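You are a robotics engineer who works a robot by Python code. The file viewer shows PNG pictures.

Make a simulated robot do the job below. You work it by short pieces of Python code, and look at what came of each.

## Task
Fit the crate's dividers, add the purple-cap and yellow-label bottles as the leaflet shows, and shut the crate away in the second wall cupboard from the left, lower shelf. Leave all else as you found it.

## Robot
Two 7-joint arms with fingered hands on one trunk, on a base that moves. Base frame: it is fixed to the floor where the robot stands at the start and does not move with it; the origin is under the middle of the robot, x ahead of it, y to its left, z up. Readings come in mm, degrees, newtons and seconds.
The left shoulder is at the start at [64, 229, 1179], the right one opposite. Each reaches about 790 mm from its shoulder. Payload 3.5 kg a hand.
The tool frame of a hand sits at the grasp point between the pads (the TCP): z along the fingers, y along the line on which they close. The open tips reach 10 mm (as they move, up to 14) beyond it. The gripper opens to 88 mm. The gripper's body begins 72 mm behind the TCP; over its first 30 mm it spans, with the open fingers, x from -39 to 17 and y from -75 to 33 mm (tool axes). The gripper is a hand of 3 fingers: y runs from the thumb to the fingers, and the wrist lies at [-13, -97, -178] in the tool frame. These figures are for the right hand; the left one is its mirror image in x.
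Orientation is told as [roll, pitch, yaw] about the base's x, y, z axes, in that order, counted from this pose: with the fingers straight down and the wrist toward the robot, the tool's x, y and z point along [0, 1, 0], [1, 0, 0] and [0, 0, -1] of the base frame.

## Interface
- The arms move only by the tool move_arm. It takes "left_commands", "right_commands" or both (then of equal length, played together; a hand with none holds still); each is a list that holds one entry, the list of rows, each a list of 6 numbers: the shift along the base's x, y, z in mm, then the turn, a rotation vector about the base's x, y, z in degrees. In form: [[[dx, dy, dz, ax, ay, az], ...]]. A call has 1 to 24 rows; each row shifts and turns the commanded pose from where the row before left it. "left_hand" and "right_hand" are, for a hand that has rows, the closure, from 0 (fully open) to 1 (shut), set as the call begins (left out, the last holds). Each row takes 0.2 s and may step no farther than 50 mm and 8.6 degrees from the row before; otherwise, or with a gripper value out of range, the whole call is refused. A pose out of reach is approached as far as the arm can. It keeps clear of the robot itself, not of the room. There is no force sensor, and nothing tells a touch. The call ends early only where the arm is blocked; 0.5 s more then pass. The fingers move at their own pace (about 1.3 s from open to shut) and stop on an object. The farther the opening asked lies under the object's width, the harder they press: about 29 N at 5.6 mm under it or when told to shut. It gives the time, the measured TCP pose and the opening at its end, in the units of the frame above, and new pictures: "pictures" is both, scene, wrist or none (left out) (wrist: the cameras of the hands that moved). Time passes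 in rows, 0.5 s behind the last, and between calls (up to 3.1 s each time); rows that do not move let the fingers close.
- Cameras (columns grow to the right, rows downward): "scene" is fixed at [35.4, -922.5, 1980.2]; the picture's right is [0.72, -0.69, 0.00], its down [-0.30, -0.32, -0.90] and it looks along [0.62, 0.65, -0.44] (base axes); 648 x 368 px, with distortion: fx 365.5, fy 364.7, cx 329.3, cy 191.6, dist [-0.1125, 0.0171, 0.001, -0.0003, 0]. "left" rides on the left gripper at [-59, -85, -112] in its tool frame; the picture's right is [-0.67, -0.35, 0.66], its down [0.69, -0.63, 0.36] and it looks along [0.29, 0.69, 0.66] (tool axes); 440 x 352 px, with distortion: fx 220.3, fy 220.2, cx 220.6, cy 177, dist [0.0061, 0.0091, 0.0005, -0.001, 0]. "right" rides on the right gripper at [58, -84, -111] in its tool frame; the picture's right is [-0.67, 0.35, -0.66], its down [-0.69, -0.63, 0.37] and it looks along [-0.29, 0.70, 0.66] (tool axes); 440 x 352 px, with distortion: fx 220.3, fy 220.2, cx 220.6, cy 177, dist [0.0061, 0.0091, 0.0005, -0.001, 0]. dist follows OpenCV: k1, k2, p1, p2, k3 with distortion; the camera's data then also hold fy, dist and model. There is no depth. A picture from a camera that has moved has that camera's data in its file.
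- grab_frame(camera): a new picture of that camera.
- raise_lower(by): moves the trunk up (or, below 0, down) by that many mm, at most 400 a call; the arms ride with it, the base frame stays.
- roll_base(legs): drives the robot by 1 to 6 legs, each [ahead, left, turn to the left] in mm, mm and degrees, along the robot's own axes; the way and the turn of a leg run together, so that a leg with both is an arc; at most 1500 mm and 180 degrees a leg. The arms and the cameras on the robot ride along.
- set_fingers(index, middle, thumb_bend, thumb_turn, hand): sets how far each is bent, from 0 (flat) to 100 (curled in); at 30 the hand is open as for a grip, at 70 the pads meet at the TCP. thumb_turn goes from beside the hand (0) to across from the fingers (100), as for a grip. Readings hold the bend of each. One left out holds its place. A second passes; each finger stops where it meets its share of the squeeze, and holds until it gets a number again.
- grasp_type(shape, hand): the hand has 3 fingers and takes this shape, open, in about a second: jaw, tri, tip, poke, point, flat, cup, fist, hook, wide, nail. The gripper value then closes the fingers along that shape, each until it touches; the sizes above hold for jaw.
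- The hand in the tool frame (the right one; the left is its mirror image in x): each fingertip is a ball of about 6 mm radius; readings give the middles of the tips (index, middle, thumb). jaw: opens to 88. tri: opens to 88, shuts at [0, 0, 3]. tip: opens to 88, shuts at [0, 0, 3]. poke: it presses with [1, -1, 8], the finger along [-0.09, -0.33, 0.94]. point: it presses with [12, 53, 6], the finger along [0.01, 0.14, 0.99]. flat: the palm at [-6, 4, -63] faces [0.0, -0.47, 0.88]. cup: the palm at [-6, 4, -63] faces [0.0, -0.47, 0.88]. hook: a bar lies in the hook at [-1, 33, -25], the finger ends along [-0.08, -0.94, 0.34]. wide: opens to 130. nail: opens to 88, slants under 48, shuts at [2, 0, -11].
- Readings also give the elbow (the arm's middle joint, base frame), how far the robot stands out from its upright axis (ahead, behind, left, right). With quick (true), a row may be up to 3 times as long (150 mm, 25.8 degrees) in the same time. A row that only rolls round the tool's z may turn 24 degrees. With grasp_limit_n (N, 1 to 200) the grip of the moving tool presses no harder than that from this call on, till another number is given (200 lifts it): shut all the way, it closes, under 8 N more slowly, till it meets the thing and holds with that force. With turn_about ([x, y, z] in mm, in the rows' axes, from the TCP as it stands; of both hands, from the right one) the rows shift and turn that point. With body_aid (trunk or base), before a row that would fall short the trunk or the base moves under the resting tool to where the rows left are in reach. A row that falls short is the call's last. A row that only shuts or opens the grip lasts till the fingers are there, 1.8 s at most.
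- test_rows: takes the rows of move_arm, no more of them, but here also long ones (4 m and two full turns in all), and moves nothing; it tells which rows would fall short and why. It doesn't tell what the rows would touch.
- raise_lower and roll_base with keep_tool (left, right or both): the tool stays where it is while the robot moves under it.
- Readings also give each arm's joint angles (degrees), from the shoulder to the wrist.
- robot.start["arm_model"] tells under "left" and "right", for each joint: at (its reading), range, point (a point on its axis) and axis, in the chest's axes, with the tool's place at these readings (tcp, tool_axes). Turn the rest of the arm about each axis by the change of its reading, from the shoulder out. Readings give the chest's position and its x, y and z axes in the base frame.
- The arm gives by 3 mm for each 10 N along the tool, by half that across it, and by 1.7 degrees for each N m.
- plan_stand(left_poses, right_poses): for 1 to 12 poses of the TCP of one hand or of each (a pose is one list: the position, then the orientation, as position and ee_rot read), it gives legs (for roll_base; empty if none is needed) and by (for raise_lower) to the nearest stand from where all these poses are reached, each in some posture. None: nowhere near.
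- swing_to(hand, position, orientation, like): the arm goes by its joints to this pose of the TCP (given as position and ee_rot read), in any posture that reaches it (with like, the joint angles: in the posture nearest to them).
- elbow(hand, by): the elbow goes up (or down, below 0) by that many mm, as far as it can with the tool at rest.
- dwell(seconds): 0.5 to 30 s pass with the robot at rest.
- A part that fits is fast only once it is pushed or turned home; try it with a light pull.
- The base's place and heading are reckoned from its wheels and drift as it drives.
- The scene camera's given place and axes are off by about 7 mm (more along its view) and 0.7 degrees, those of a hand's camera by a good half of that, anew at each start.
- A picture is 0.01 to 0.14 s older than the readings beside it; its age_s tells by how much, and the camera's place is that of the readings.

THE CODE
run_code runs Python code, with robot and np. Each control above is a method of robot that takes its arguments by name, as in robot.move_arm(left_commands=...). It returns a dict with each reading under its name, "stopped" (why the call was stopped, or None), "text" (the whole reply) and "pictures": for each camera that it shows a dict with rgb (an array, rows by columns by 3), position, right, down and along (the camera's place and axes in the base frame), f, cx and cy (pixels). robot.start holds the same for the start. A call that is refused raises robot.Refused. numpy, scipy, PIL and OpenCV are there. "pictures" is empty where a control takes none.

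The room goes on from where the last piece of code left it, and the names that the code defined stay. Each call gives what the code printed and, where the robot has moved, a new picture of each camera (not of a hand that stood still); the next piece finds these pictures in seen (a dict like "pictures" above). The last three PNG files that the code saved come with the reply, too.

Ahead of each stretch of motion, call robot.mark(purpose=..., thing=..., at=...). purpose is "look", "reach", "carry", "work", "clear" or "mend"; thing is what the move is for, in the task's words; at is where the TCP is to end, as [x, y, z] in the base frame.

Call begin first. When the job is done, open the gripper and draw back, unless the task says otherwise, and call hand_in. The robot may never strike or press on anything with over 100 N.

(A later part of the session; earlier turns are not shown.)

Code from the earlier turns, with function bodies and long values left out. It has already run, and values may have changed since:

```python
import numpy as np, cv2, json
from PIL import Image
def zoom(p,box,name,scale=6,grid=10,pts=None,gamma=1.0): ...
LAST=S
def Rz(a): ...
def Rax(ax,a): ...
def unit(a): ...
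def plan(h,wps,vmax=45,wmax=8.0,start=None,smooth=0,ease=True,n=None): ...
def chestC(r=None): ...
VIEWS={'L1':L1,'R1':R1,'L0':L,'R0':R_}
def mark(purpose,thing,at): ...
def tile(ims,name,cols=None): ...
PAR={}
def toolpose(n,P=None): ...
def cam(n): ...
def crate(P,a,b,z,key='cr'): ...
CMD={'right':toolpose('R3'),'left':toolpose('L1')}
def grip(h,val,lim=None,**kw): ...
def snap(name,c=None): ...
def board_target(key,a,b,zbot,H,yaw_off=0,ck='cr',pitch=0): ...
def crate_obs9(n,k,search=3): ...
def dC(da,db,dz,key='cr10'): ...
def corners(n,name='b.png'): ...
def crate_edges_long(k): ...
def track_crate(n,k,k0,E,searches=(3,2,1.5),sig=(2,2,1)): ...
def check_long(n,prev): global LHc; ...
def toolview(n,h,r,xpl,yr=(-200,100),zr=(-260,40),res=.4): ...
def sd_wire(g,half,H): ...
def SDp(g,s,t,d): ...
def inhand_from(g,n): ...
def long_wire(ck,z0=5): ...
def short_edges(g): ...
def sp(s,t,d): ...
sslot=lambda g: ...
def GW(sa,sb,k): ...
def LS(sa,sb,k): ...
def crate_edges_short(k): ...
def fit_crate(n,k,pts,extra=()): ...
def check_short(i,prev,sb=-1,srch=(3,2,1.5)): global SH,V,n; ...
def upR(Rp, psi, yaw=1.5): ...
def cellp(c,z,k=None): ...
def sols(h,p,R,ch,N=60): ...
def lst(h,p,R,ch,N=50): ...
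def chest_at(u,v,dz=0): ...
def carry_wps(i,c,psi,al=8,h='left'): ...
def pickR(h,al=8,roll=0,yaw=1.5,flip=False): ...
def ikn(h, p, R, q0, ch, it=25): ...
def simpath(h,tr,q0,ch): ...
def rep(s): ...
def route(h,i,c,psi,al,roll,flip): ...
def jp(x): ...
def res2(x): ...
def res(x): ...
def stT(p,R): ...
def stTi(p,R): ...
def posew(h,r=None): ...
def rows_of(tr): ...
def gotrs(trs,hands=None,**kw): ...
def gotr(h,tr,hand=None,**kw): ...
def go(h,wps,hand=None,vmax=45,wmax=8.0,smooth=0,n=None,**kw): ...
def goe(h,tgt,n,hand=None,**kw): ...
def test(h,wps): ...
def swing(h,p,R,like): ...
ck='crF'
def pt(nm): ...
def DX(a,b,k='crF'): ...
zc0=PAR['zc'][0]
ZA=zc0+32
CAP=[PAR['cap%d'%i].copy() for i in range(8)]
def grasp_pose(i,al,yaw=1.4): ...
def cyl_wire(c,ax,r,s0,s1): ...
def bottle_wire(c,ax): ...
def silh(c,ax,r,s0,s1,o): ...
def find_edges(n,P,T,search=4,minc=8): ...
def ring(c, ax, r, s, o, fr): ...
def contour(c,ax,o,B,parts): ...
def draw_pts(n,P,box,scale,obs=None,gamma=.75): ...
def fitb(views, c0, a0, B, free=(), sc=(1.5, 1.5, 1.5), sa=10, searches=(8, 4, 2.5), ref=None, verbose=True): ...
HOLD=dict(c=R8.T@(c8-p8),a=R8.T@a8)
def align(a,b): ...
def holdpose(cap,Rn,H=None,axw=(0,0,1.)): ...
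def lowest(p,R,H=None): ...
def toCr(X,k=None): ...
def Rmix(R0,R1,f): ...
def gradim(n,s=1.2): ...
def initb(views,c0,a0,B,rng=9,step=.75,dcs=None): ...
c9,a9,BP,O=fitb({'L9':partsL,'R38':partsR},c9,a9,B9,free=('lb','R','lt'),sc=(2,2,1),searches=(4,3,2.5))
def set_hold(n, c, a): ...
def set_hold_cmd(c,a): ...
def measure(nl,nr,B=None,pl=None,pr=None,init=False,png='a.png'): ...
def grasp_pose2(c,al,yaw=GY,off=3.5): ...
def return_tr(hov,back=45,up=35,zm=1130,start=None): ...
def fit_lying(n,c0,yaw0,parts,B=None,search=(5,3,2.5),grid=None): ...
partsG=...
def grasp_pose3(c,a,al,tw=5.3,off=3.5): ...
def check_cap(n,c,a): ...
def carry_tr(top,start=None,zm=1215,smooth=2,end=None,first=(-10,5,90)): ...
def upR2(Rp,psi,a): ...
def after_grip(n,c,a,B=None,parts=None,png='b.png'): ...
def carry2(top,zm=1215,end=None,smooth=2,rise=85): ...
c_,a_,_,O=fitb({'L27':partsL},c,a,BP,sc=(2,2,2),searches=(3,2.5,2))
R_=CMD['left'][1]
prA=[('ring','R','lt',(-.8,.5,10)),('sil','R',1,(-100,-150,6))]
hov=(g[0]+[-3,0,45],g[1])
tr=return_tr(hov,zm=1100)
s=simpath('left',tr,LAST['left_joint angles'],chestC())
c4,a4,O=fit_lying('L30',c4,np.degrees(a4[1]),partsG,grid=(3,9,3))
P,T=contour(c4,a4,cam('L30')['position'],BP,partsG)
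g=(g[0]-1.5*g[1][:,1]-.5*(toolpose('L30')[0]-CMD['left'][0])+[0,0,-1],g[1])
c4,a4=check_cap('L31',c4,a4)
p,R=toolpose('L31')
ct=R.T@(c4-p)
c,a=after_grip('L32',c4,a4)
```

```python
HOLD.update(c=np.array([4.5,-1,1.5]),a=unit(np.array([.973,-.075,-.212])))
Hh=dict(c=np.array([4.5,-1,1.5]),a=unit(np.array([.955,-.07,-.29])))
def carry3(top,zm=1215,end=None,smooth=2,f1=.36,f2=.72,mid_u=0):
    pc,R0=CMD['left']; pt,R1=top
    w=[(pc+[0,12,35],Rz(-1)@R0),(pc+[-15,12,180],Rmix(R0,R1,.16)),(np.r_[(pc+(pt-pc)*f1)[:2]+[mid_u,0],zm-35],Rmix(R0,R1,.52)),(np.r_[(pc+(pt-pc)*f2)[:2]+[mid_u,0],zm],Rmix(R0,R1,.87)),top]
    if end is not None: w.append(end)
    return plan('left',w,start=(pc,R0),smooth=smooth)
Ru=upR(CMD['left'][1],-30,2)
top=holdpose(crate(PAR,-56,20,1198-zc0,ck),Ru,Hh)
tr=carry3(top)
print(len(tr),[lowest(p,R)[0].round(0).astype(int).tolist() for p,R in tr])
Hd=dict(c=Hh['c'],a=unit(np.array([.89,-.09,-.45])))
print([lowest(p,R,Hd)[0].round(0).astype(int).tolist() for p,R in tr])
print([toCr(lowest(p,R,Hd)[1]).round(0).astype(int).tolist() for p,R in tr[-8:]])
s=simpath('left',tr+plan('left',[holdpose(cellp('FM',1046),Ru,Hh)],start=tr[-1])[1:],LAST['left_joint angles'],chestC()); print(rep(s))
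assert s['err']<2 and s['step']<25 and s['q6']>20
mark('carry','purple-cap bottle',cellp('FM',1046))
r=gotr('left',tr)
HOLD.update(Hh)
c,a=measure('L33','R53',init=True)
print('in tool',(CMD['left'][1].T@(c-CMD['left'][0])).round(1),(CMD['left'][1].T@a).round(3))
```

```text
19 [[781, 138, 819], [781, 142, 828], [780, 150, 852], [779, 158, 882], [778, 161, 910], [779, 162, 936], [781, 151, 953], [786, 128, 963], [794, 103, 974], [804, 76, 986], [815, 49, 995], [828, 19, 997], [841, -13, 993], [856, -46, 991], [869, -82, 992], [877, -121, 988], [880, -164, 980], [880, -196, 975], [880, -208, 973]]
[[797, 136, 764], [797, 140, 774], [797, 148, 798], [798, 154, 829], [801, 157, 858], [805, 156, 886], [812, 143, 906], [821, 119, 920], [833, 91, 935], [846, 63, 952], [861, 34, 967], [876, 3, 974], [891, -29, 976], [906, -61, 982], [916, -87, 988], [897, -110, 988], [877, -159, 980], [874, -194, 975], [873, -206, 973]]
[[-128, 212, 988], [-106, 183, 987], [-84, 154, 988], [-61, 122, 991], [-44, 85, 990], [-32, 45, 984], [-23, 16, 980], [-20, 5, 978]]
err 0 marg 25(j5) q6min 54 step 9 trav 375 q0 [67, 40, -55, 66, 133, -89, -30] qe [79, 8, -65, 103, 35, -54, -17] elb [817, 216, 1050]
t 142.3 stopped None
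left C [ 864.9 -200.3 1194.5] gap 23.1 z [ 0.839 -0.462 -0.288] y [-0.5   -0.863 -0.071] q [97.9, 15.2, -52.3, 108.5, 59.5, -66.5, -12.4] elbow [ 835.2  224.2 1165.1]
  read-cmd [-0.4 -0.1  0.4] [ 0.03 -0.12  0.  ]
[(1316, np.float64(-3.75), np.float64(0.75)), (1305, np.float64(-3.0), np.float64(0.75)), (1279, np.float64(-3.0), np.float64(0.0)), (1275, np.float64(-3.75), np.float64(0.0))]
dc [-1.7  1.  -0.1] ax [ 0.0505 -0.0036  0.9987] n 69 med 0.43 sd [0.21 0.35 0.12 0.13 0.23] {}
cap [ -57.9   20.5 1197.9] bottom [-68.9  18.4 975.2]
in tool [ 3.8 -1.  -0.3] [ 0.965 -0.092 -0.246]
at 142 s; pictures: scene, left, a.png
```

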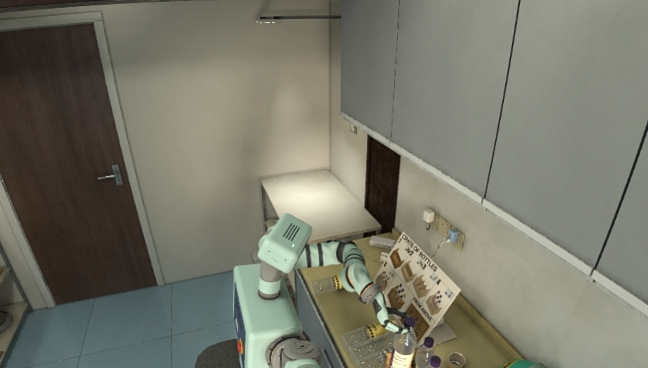

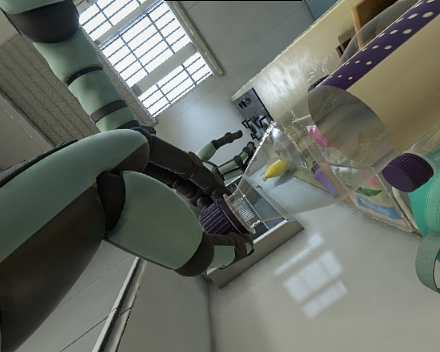

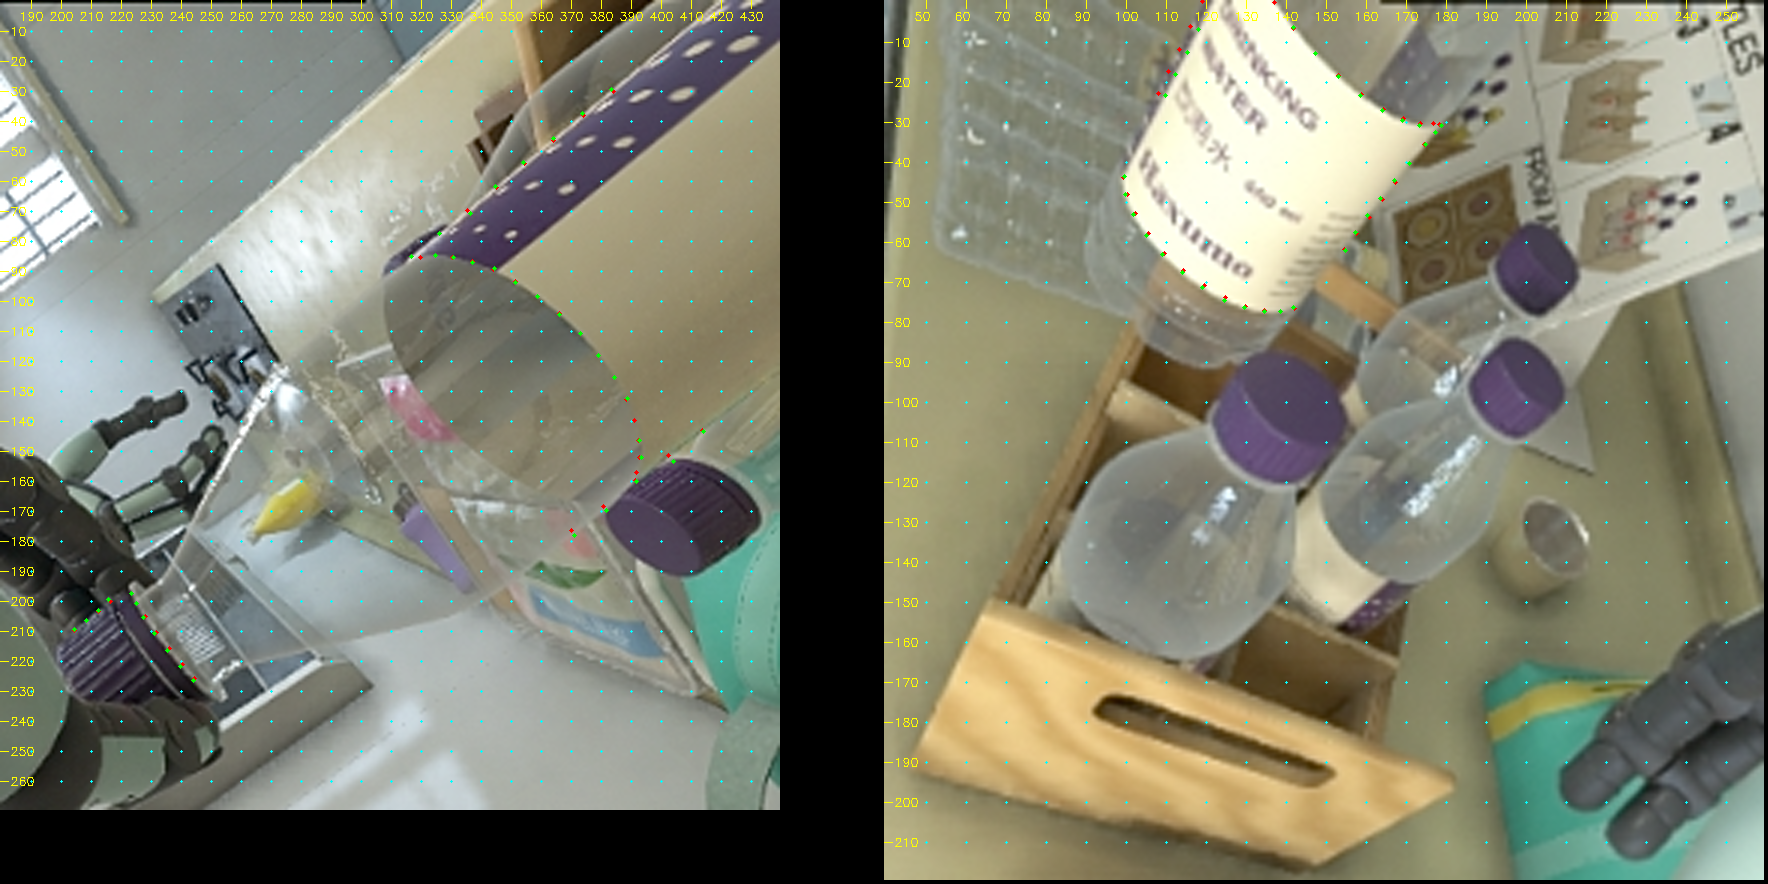

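```python
set_hold_cmd(c,a); R_=CMD['left'][1]
r=go('left',[holdpose(cellp('FM',1160)+[-2,2,0],R_),holdpose(cellp('FM',1135),R_)],vmax=22,wmax=4,smooth=.8)
c,a=measure('L34','R54',pr=[('ring','R','lt',(-.8,.8,12)),('sil','R',1,(-100,-165,8)),('sil','R',0,(-100,-120,3))])
print('in tool',(CMD['left'][1].T@(c-CMD['left'][0])).round(1),(CMD['left'][1].T@a).round(3))
```

```text
HOLD [ 3.8 -1.  -0.3] [ 0.965 -0.092 -0.246]
t 143.8 stopped None
left C [ 880.9 -226.4 1131.7] gap 23.5 z [ 0.851 -0.464 -0.244] y [-0.497 -0.863 -0.089] q [90.1, 9.5, -57.8, 104.1, 45.9, -60.7, -16.6] elbow [ 832.3  208.6 1113.7]
  read-cmd [ 0.5 -1.   0.5] [-0.2   0.03 -0.01]
dc [-0.8 -0.1  1.2] ax [-0.0211 -0.0075  0.9997] n 61 med 0.34 sd [0.24 0.47 0.12 0.17 0.34] {}
cap [-3.7700e+01 -3.0000e-01  1.1362e+03] bottom [-33.6   2.5 913.3]
in tool [ 4.9 -0.6 -1.2] [ 0.963 -0.075 -0.26 ]
at 144 s; pictures: scene, left, a.png
```

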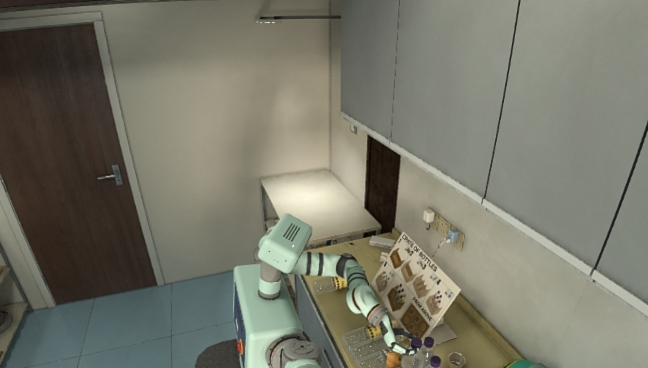

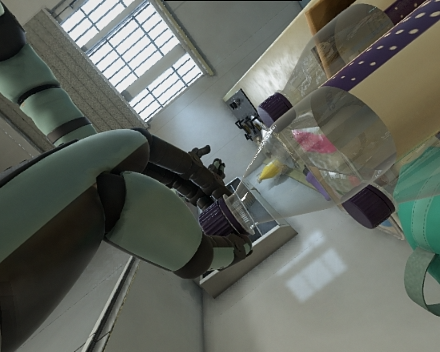

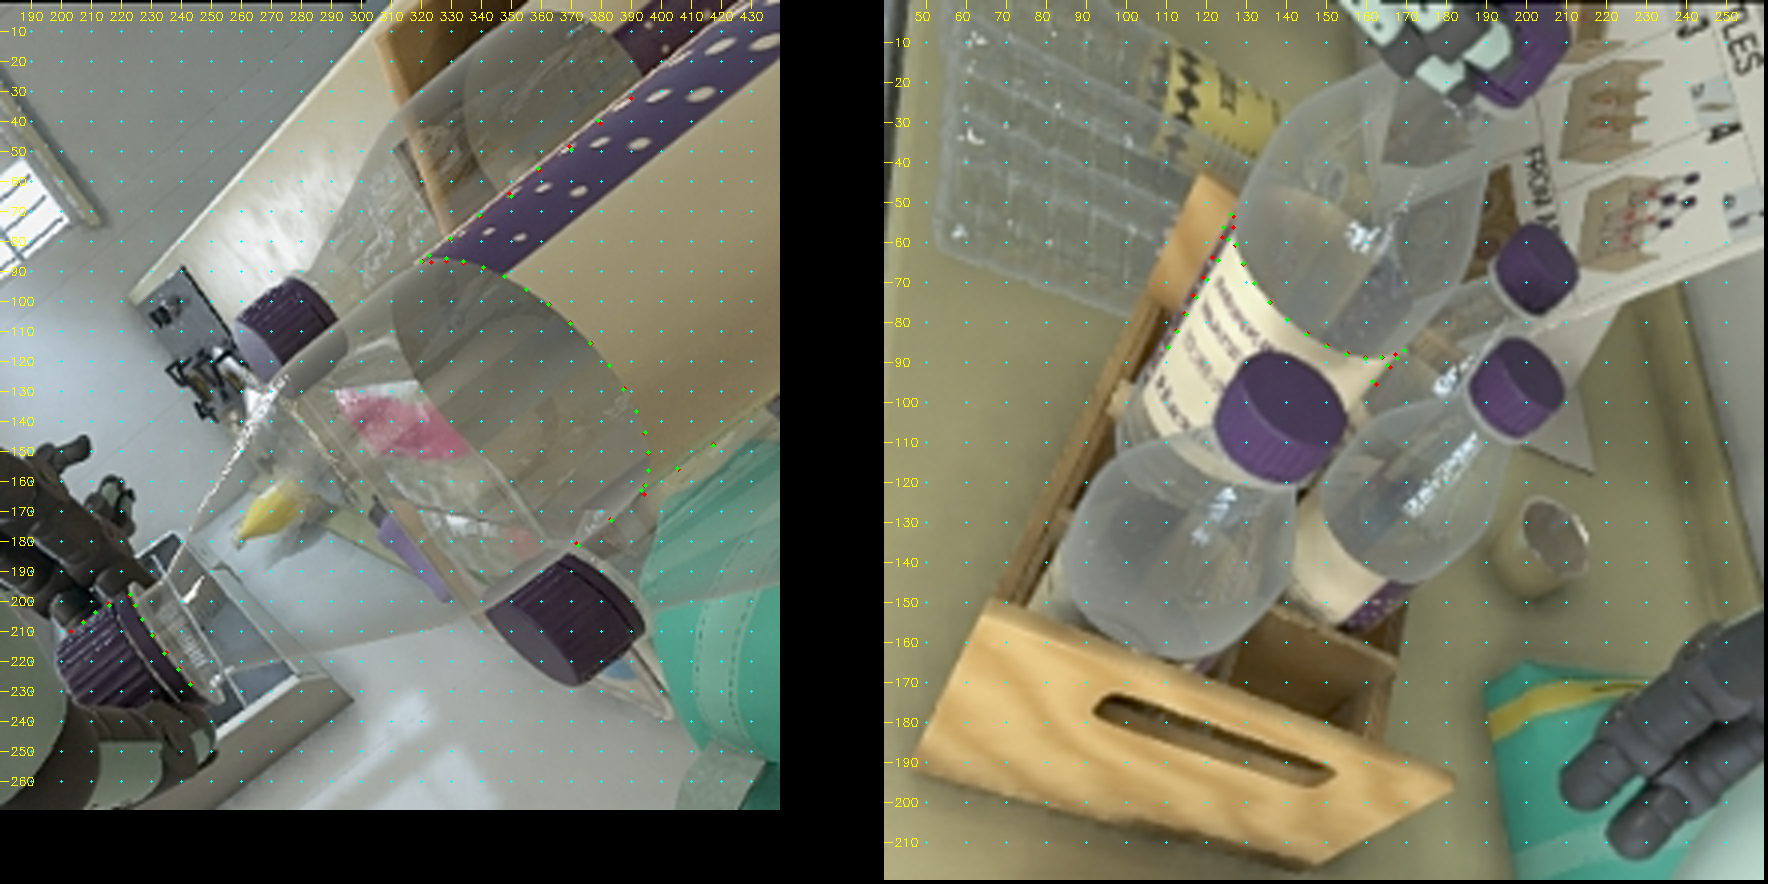

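```python
set_hold_cmd(c,a); R_=CMD['left'][1]
zs=[1132,1124,1113,1099,1082,1064,1051,1046]
r=gotr('left',[CMD['left']]+[holdpose(cellp('FM',z),R_) for z in zs])
c,a=measure('L35','R55',pr=[('ring','R','lt',(-.8,.0,6))])
print('in tool',(CMD['left'][1].T@(c-CMD['left'][0])).round(1),(CMD['left'][1].T@a).round(3))
```

```text
HOLD [ 4.9 -0.6 -1.2] [ 0.963 -0.075 -0.26 ]
t 145.8 stopped None
left C [ 883.1 -225.7 1042.4] gap 23.5 z [ 0.846 -0.467 -0.258] y [-0.499 -0.864 -0.071] q [78.0, 8.0, -64.6, 103.2, 31.9, -53.4, -17.8] elbow [ 815.8  220.7 1047.6]
  read-cmd [ 2.  -0.4  1.4] [-0.24  0.01 -0.04]
dc [ 2.6 -0.8  0.2] ax [ 0.0185 -0.0211  0.9996] n 44 med 0.15 sd [0.28 0.63 0.14 0.22 0.5 ] {}
cap [-3.4200e+01 -1.0000e-01  1.0462e+03] bottom [-39.4   3.4 823.3]
in tool [ 5.7 -1.3  1.3] [ 0.97  -0.066 -0.234]
at 146 s; pictures: scene, left, a.png
```

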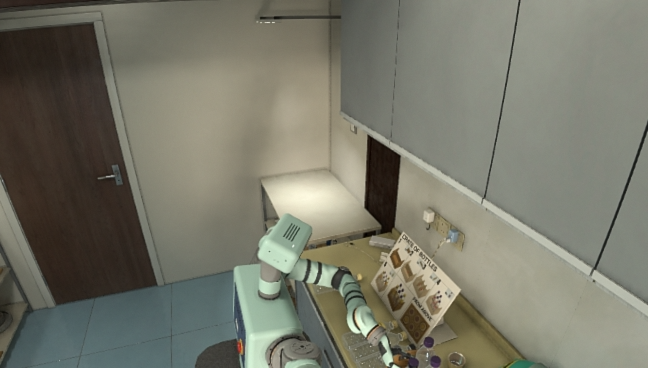

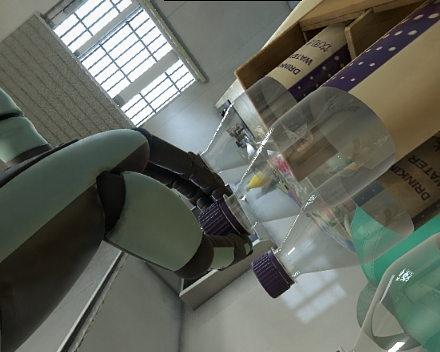

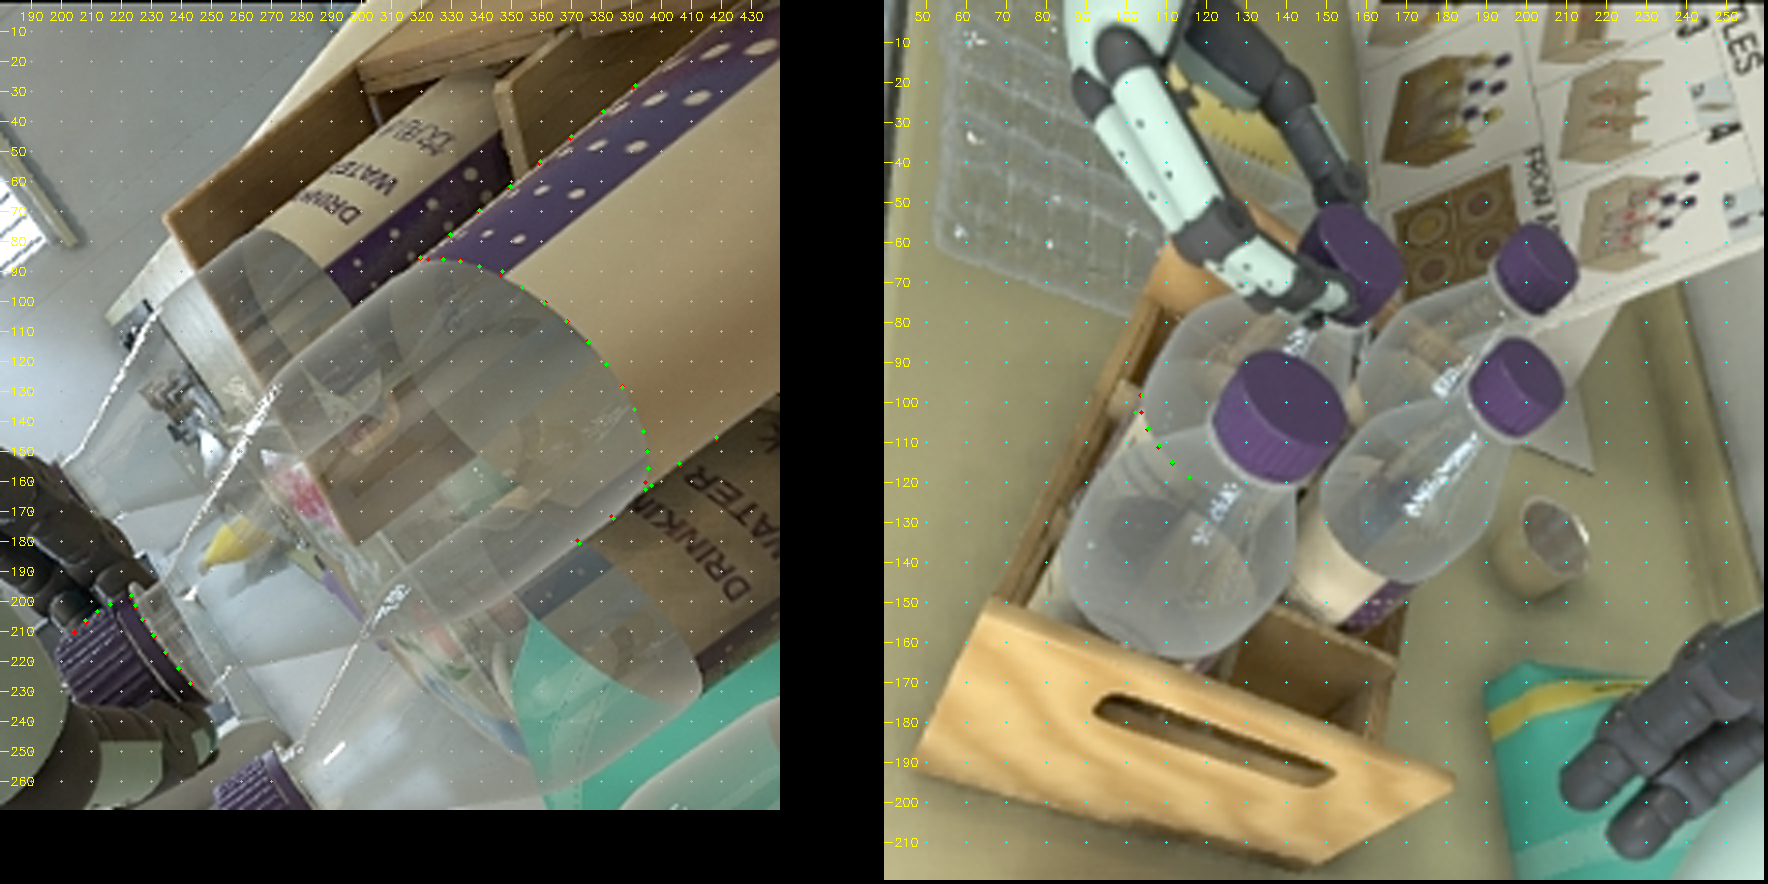

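```python
BY=dict(R=32.,lt=-42.,lb=-108.,rc=15.,cb=-11.,ct=10.)
pY=[('ring','R','lt',(-.8,.3,12)),('ring','R','lb',(-.8,.3,12)),('sil','R',0,(-48,-103,7)),('ring','rc','cb',(-.7,.7,7))]
c5=np.r_[CAP[5][:2],ZA]+[0,1,0]; a5=Rz(4)@[1,0,0]
ims=[]
for n in ('L22','L30','L31'):
    P,T=contour(c5,a5,cam(n)['position'],BY,pY+[('ring','rc','ct',(-.7,.7,7))]); ims.append(draw_pts(n,P,(160,10,370,230),3))
tile(ims,'a.png')
for al in (36,42,48):
  for psi in (-40,-30,-20):
    Rp_=pickR('left',16,0,0,flip=True); Rv=upR(pickR('left',al,0,0,flip=True),psi,0); cp=c5
    tr=plan('left',[(cp+[-15,12,180],Rmix(Rp_,Rv,.1)),(np.array([950,-40,1290]),Rmix(Rp_,Rv,.7)),(cellp('BR',1295),Rv),(cellp('BR',1046),Rv)],start=(cp,Rp_))
    s=simpath('left',tr,[70,35,-55,67,130,-89,-25],chestC()); print(al,psi,rep(s))
```

```text
36 -40 err 0 marg 12(j2) q6min 44 step 28 trav 591 q0 [73, 27, -56, 52, 134, -94, -29] qe [97, -8, -57, 54, 93, -44, -66] elb [798, 116, 1125]
36 -30 err 0 marg 15(j2) q6min 39 step 17 trav 534 q0 [73, 27, -56, 52, 134, -94, -29] qe [101, -6, -66, 59, 76, -39, -38] elb [801, 116, 1143]
36 -20 err 0 marg 15(j2) q6min 42 step 16 trav 539 q0 [73, 27, -56, 52, 134, -94, -29] qe [106, -7, -72, 61, 63, -42, -11] elb [796, 106, 1164]
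42 -40 err 35 marg 0(j2) q6min 65 step 47 trav 581 q0 [73, 27, -56, 52, 134, -94, -29] qe [117, -23, -74, 2, 164, -66, -99] elb [731, 32, 1175]
42 -30 err 8 marg 2(j4) q6min 42 step 32 trav 628 q0 [73, 27, -56, 52, 134, -94, -29] qe [104, -7, -66, 53, 90, -42, -43] elb [795, 106, 1158]
42 -20 err 2 marg 9(j4) q6min 41 step 30 trav 621 q0 [73, 27, -56, 52, 134, -94, -29] qe [110, -7, -74, 56, 78, -41, -18] elb [790, 99, 1181]
48 -40 err 33 marg 4(j4) q6min 58 step 17 trav 592 q0 [73, 27, -56, 52, 134, -94, -29] qe [104, -14, -51, 37, 108, -58, -69] elb [777, 80, 1151]
48 -30 err 24 marg 3(j4) q6min 48 step 29 trav 595 q0 [73, 27, -56, 52, 134, -94, -29] qe [107, -10, -63, 46, 101, -48, -49] elb [785, 91, 1165]
48 -20 err 59 marg 0(j2) q6min 62 step 55 trav 590 q0 [73, 27, -56, 52, 134, -94, -29] qe [120, -23, -87, 2, 164, -62, -74] elb [727, 29, 1183]
at 146 s; pictures: a.png
```

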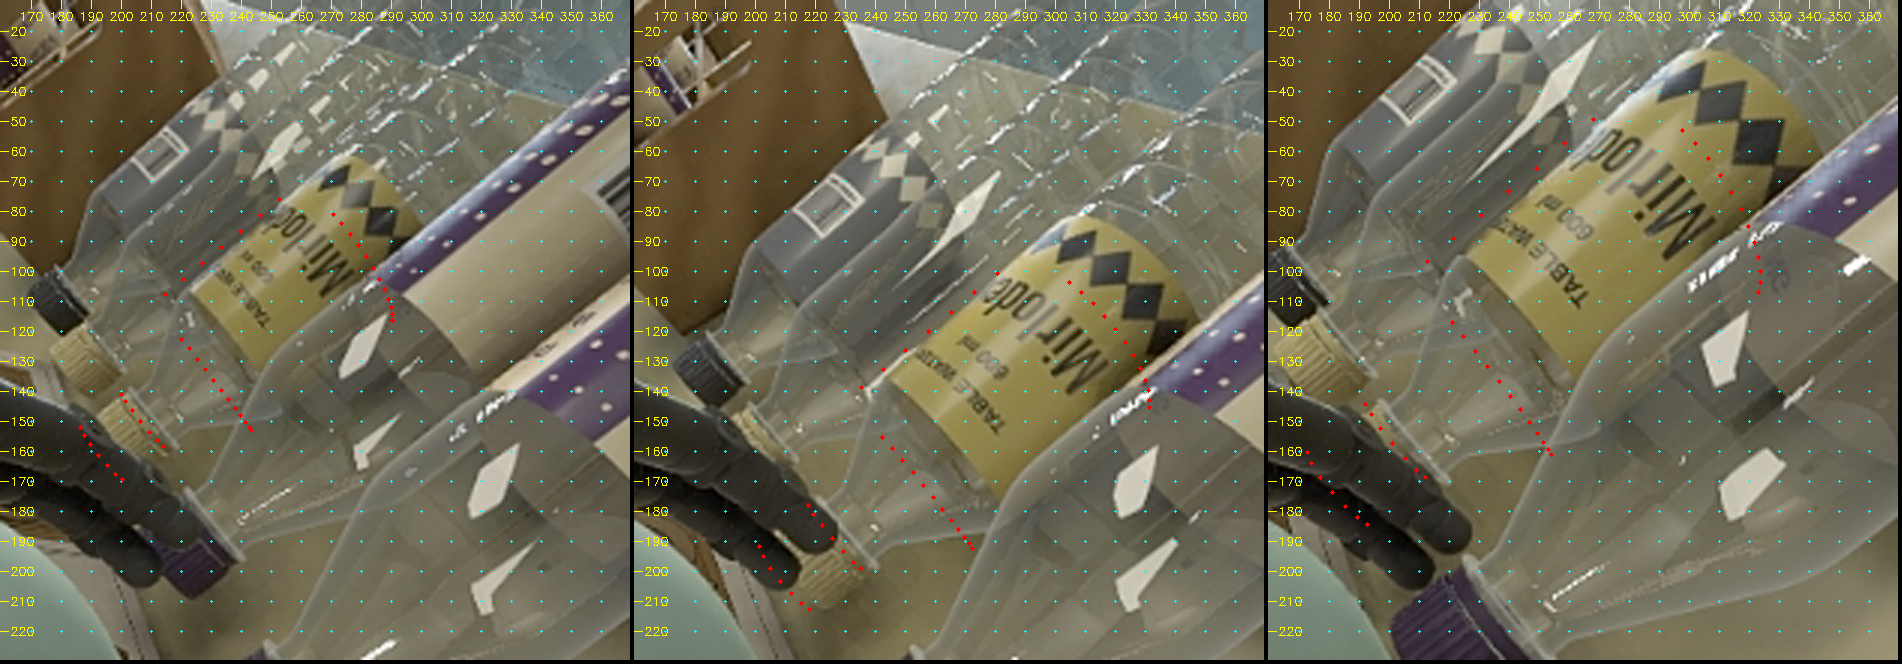

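```python
BY.update(lt=-55.,lb=-132.)
pY=[('ring','R','lt',(-.3,.8,12)),('ring','R','lb',(-.3,.8,12)),('sil','R',0,(-60,-127,7))]
c5,a5,BY1,O=fitb({'L30':pY,'L31':pY},c5+[-1.5,1,0],a5,BY,free=('lt','lb'),sc=(1.5,3,.5),sa=2,searches=(6,4,2.5))
print(c5)
ims=[]
for n in ('L30','L31'):
    P,T=contour(c5,a5,cam(n)['position'],BY1,pY+[('ring','rc','ct',(-.7,.7,7)),('ring','rc','cb',(-.7,.7,7))]); ims.append(draw_pts(n,P,(160,10,370,230),4,O[n]))
tile(ims,'a.png')
g=grasp_pose3(c5,a5,19,tw=3); hov=(g[0]+[4,0,45],g[1])
tr=return_tr(hov,zm=1090); s=simpath('left',tr+[g],LAST['left_joint angles'],chestC()); print(len(tr),rep(s)); print(np.array([p for p,R in tr]).round(0))
```

```text
dc [-0.1  0.4 -2.1] ax [0.9928 0.118  0.0212] n 59 med 0.3 sd [1.42 1.31 1.44 0.62 0.65 1.51 1.55] {'lt': np.float64(-53.5), 'lb': np.float64(-136.1)}
[1005.53051527   94.03103793  851.55330701]
18 err 0 marg 26(j5) q6min 53 step 10 trav 348 q0 [78, 8, -65, 102, 32, -53, -18] qe [72, 28, -55, 53, 134, -93, -24] elb [814, 329, 1050]
[[ 880. -226. 1041.]
 [ 871. -221. 1049.]
 [ 851. -206. 1069.]
 [ 851. -186. 1078.]
 [ 864. -164. 1080.]
 [ 876. -142. 1083.]
 [ 889. -120. 1085.]
 [ 901.  -97. 1087.]
 [ 913.  -75. 1087.]
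 [ 926.  -52. 1074.]
 [ 938.  -28. 1055.]
 [ 950.   -4. 1036.]
 [ 962.   20. 1017.]
 [ 975.   44.  998.]
 [ 987.   66.  977.]
 [ 997.   82.  947.]
 [1004.   89.  913.]
 [1007.   92.  901.]]
at 146 s; pictures: a.png
```

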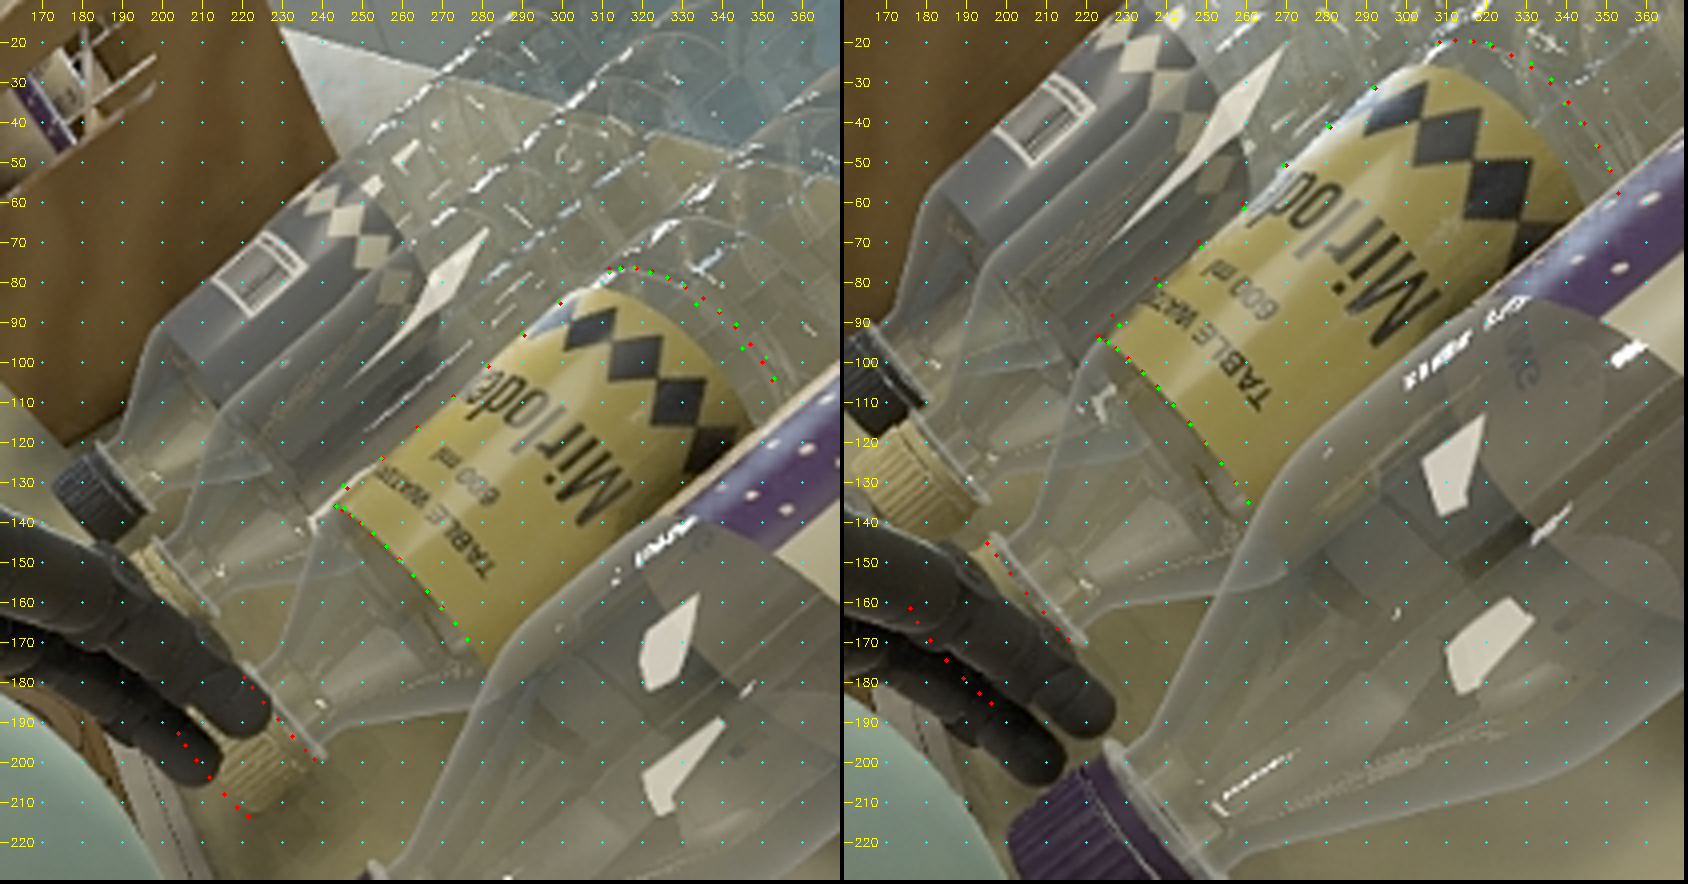

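```python
mark('clear','purple-cap bottle',CMD['left'][0])
r=grip('left',0.48)
mark('reach','yellow-label bottle',g[0])
r=gotr('left',tr)
snap('L36'); snap('R56')
BY.update(lt=-53.5,lb=-128.)
pY=[('ring','R','lt',(-.8,.8,14)),('ring','R','lb',(-.6,.8,12)),('sil','R',0,(-60,-123,7)),('sil','R',1,(-60,-123,7)),('sil','rc',0,(-6,6,4)),('ring','rc','cb',(-.2,.7,5))]
pYf=[('ring','R','lt',(-.3,.8,12)),('ring','R','lb',(-.3,.8,12)),('sil','R',0,(-60,-123,7))]
c5,a5,BY1,O=fitb({'L36':pY,'L30':pYf,'L31':pYf},c5+[0,0,1.5],Rz(5)@[1,0,0],BY,free=('lt','lb','R'),sc=(1.5,3,.7),sa=2,searches=(4,3,2.5))
print(c5)
P,T=contour(c5,a5,cam('L36')['position'],BY1,pY+[('ring','rc','ct',(-.7,.7,7))]); Image.fromarray(draw_pts('L36',P,(140,10,440,320),3,O['L36'])).save('b.png')
zoom(VIEWS['R56'],(20,0,260,240),'c.png',4,0,gamma=.8)
```

```text
t 147.2 stopped None
left C [ 881.9 -226.2 1042. ] gap 44.6 z [ 0.846 -0.465 -0.26 ] y [-0.497 -0.865 -0.071] q [78.0, 8.0, -64.7, 103.1, 32.0, -53.4, -17.8] elbow [ 815.8  220.7 1047.6]
[[-4.9, 27.9, 2.8], [9.1, 28.2, 3.1], [-0.1, -29.9, 1.1]] [50.0, 49.0, 51.0, 100.0]
t 150.9 stopped None
left C [1008.2   94.1  898.6] gap 44.8 z [-0.327 -0.017 -0.945] y [ 0.068 -0.998 -0.005] q [75.5, 31.2, -54.5, 57.4, 137.7, -96.4, -18.0] elbow [ 820.6  340.2 1073.6]
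  read-cmd [ 1.2  0.8 -2. ] [0.29 0.12 0.04]
dc [-2.7 -0.  -1.8] ax [ 0.9958  0.0911 -0.0055] n 106 med 0.29 sd [0.36 0.6  1.01 0.44 0.36 0.44 0.45 0.21] {'lt': np.float64(-51.6), 'lb': np.float64(-124.7), 'R': np.float64(31.4)}
[1002.81856153   93.98911095  851.26566947]
at 151 s; pictures: scene, left, b.png, c.png
```

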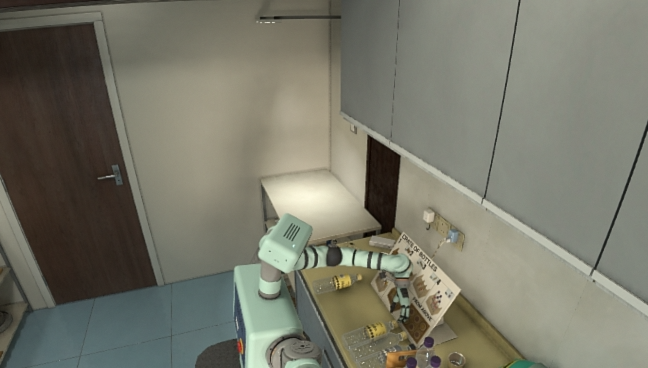

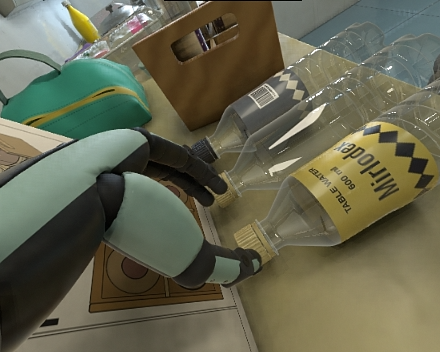

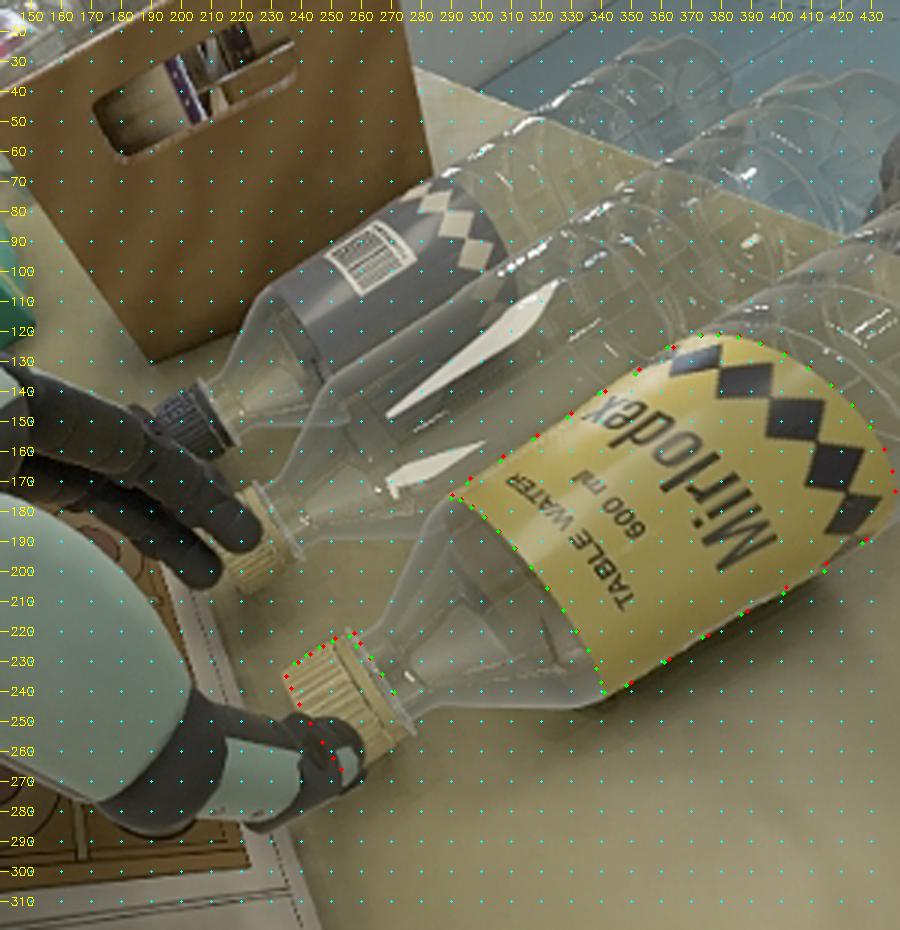

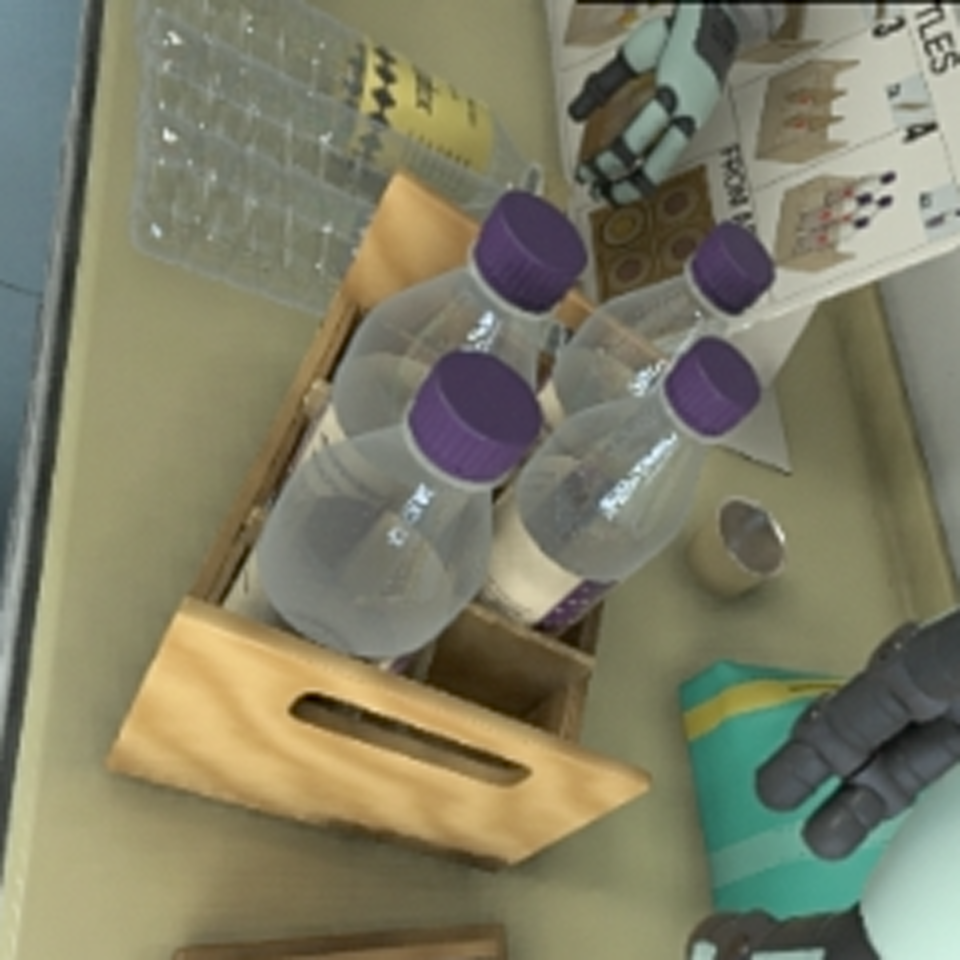

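```python
c5=c5+2.2*a5; BY=dict(BY1); BY.update(lt=BY1['lt']-2.2,lb=BY1['lb']-2.2,cb=-13.2,ct=10.)
g=grasp_pose3(c5,a5,19,tw=3); g=(g[0]-1.5*g[1][:,1]-.5*(toolpose('L36')[0]-CMD['left'][0])+[0,0,-2],g[1])
r=goe('left',g,4)
snap('L37')
pYg=[('ring','R','lt',(-.8,.8,14)),('ring','R','lb',(-.6,.8,12)),('sil','R',0,(-60,-123,7)),('sil','R',1,(-60,-123,7)),('sil','rc',0,(-6,6,4)),('sil','rc',1,(-6,6,4)),('ring','rc','ct',(-.7,.7,6))]
c5,a5,_,O=fitb({'L37':pYg},c5,a5,BY,sc=(3,3,1),sa=2,searches=(4,3,2.5)); p,R=toolpose('L37'); print('cap',c5.round(1),'in tool',(R.T@(c5-p)).round(1),(R.T@a5).round(3))
P,T=contour(c5,a5,cam('L37')['position'],BY,pYg+[('ring','rc','cb',(-.7,.7,6))]); Image.fromarray(draw_pts('L37',P,(160,0,440,300),3,O['L37'])).save('a.png')
```

```text
t 152.2 stopped None
left C [1002.    93.8  854.2] gap 44.8 z [-0.324 -0.012 -0.946] y [ 0.044 -0.999 -0.002] q [71.5, 28.5, -54.2, 54.6, 134.3, -94.3, -23.8] elbow [ 814.1  336.4 1049.3]
  read-cmd [ 0.1 -0.6  0. ] [ 0.1 -0.1  0.2]
dc [-0.5 -1.5 -1. ] ax [ 0.9965  0.082  -0.0156] n 46 med 0.28 sd [0.13 0.29 0.32 0.15 0.17] {}
cap [1004.5   92.7  850.3] in tool [3.9 0.7 3.1] [ 0.95 -0.04 -0.31]
at 152 s; pictures: scene, left, a.png
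```

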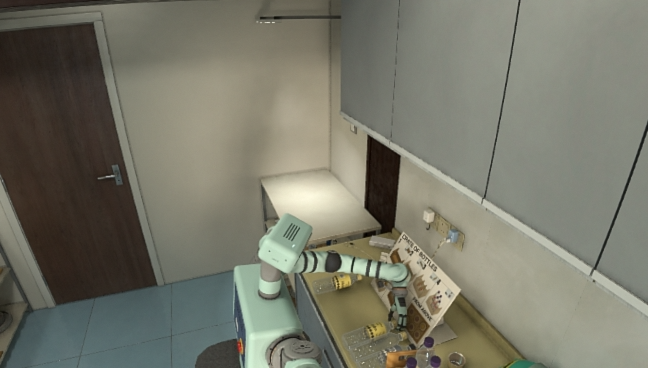

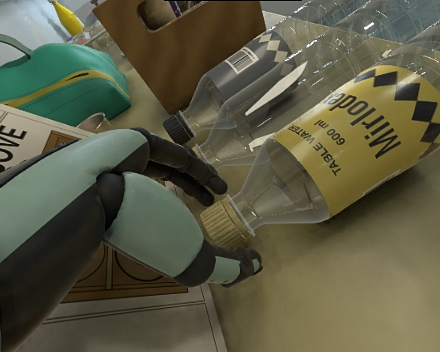

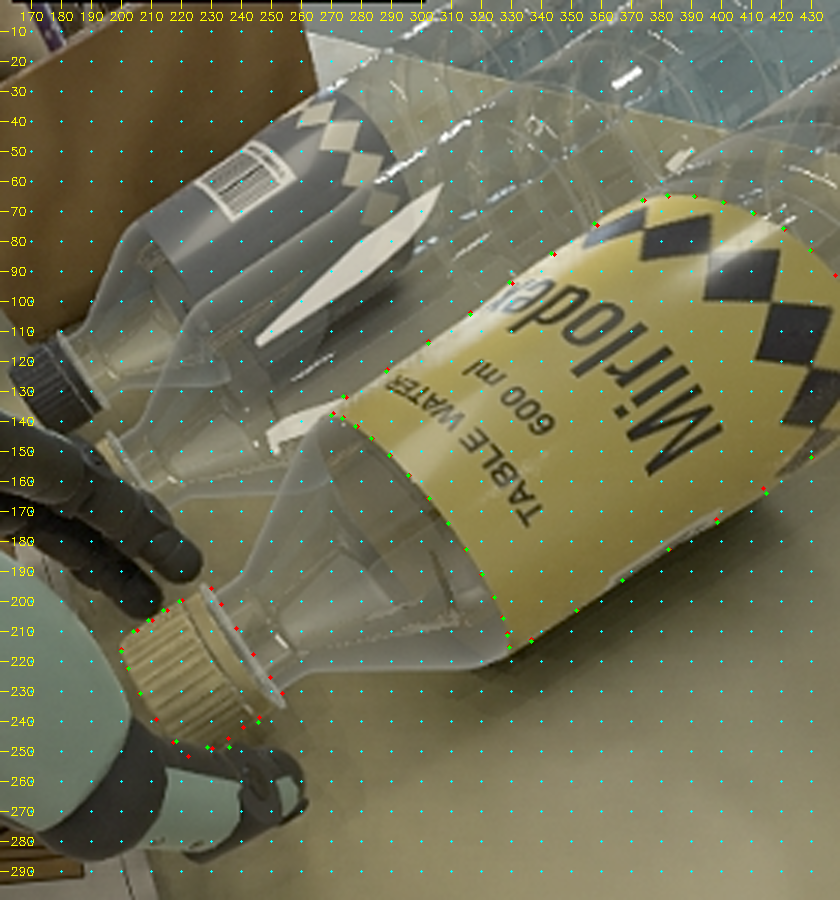

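```python
r=grip('left',1.0,lim=10)
snap('L38')
pYL=[('ring','R','lt',(-.8,.8,14)),('ring','R','lb',(-.3,.8,10)),('sil','R',0,(-60,-123,7)),('sil','R',1,(-60,-118,7)),('sil','rc',0,(-6,4,4))]
c,a=after_grip('L38',c5,a5,BY,pYL,'a.png')
set_hold_cmd(c,a)
assert abs(HOLD['c'][1])<5 and abs(HOLD['c'][2])<7
mark('carry','yellow-label bottle',cellp('BR',1046))
p,R=CMD['left']
r=go('left',[(p+[0,10,15],Rz(-1.5)@R),(p+[-3,20,60],Rz(-2)@R),(p+[-8,20,120],Rz(-2)@R)],vmax=25,smooth=.6)
snap('L39'); p,R=toolpose('L39')
def hold_fit(n,B,parts,a0,rng=10,png='b.png'):
    p,R=toolpose(n); c,a=initb({n:parts},p+R@HOLD['c'],R@a0,B,rng=rng,step=1.,dcs=[R@np.array([0,dv,dz]) for dv in (-1.5,1.5) for dz in (0,3)])
    c,a,_,O=fitb({n:parts},c,a,B,sc=(2,2,2),searches=(4,3,2.5)); at=R.T@a; print(c.round(1),a.round(3),'in tool',(R.T@(c-p)).round(1),at.round(3),'al %.1f'%np.degrees(np.arctan2(-at[2],at[0])))
    P,T=contour(c,a,cam(n)['position'],B,parts); Image.fromarray(draw_pts(n,P,(140,0,440,300),3,O[n])).save(png); return c,a
c,a=hold_fit('L39',BY,pYL,Rax([0,1,0],8)@HOLD['a'])
```

```text
t 153.9 stopped None
left C [1002.5   93.6  854.4] gap 25.6 z [-0.324 -0.012 -0.946] y [ 0.044 -0.999 -0.002] q [71.6, 28.4, -54.2, 54.4, 134.3, -94.3, -23.9] elbow [ 816.5  332.8 1049. ]
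[[-6.3, 16.9, 2.7], [8.6, 19.1, 2.5], [0.5, -18.9, 1.4]] [60.0, 59.0, 58.0, 100.0]
[(758, np.float64(0.0), np.float64(0.75)), (718, np.float64(0.0), np.float64(1.5)), (695, np.float64(-0.75), np.float64(1.5)), (668, np.float64(1.5), np.float64(0.0))]
dc [ 0.2 -0.5  1.2] ax [ 0.9958  0.091  -0.0101] n 40 med 0.2 sd [0.37 0.69 0.91 0.31 0.34] {}
[1005.7   92.2  851.5] yaw 5.2 in tool [4.2 1.  1.9] [ 0.948 -0.049 -0.315]
HOLD [4.7 1.2 1.1] [ 0.947 -0.052 -0.316]
t 155.6 stopped None
left C [993.2 114.1 974.6] gap 24.2 z [-0.322 -0.002 -0.947] y [ 0.01  -1.    -0.002] q [79.5, 38.0, -52.3, 65.8, 145.7, -104.2, -10.0] elbow [ 819.7  367.3 1105.3]
  read-cmd [-0.7 -0.3  0.4] [ 0.1 -0.2  0.3]
[(719, np.float64(0.0), np.float64(-3.0)), (709, np.float64(2.0), np.float64(-4.0)), (706, np.float64(0.0), np.float64(-2.0)), (706, np.float64(0.0), np.float64(-1.0))]
dc [-1.3 -2.6 -2.3] ax [0.9871 0.09   0.1326] n 42 med 0.31 sd [0.4  0.73 1.05 0.31 0.3 ] {}
[996.7 110.7 969.8] [0.987 0.09  0.133] in tool [4.2 2.3 3.7] [ 0.892 -0.082 -0.445] al 26.5
at 156 s; pictures: scene, left, a.png, b.png
```

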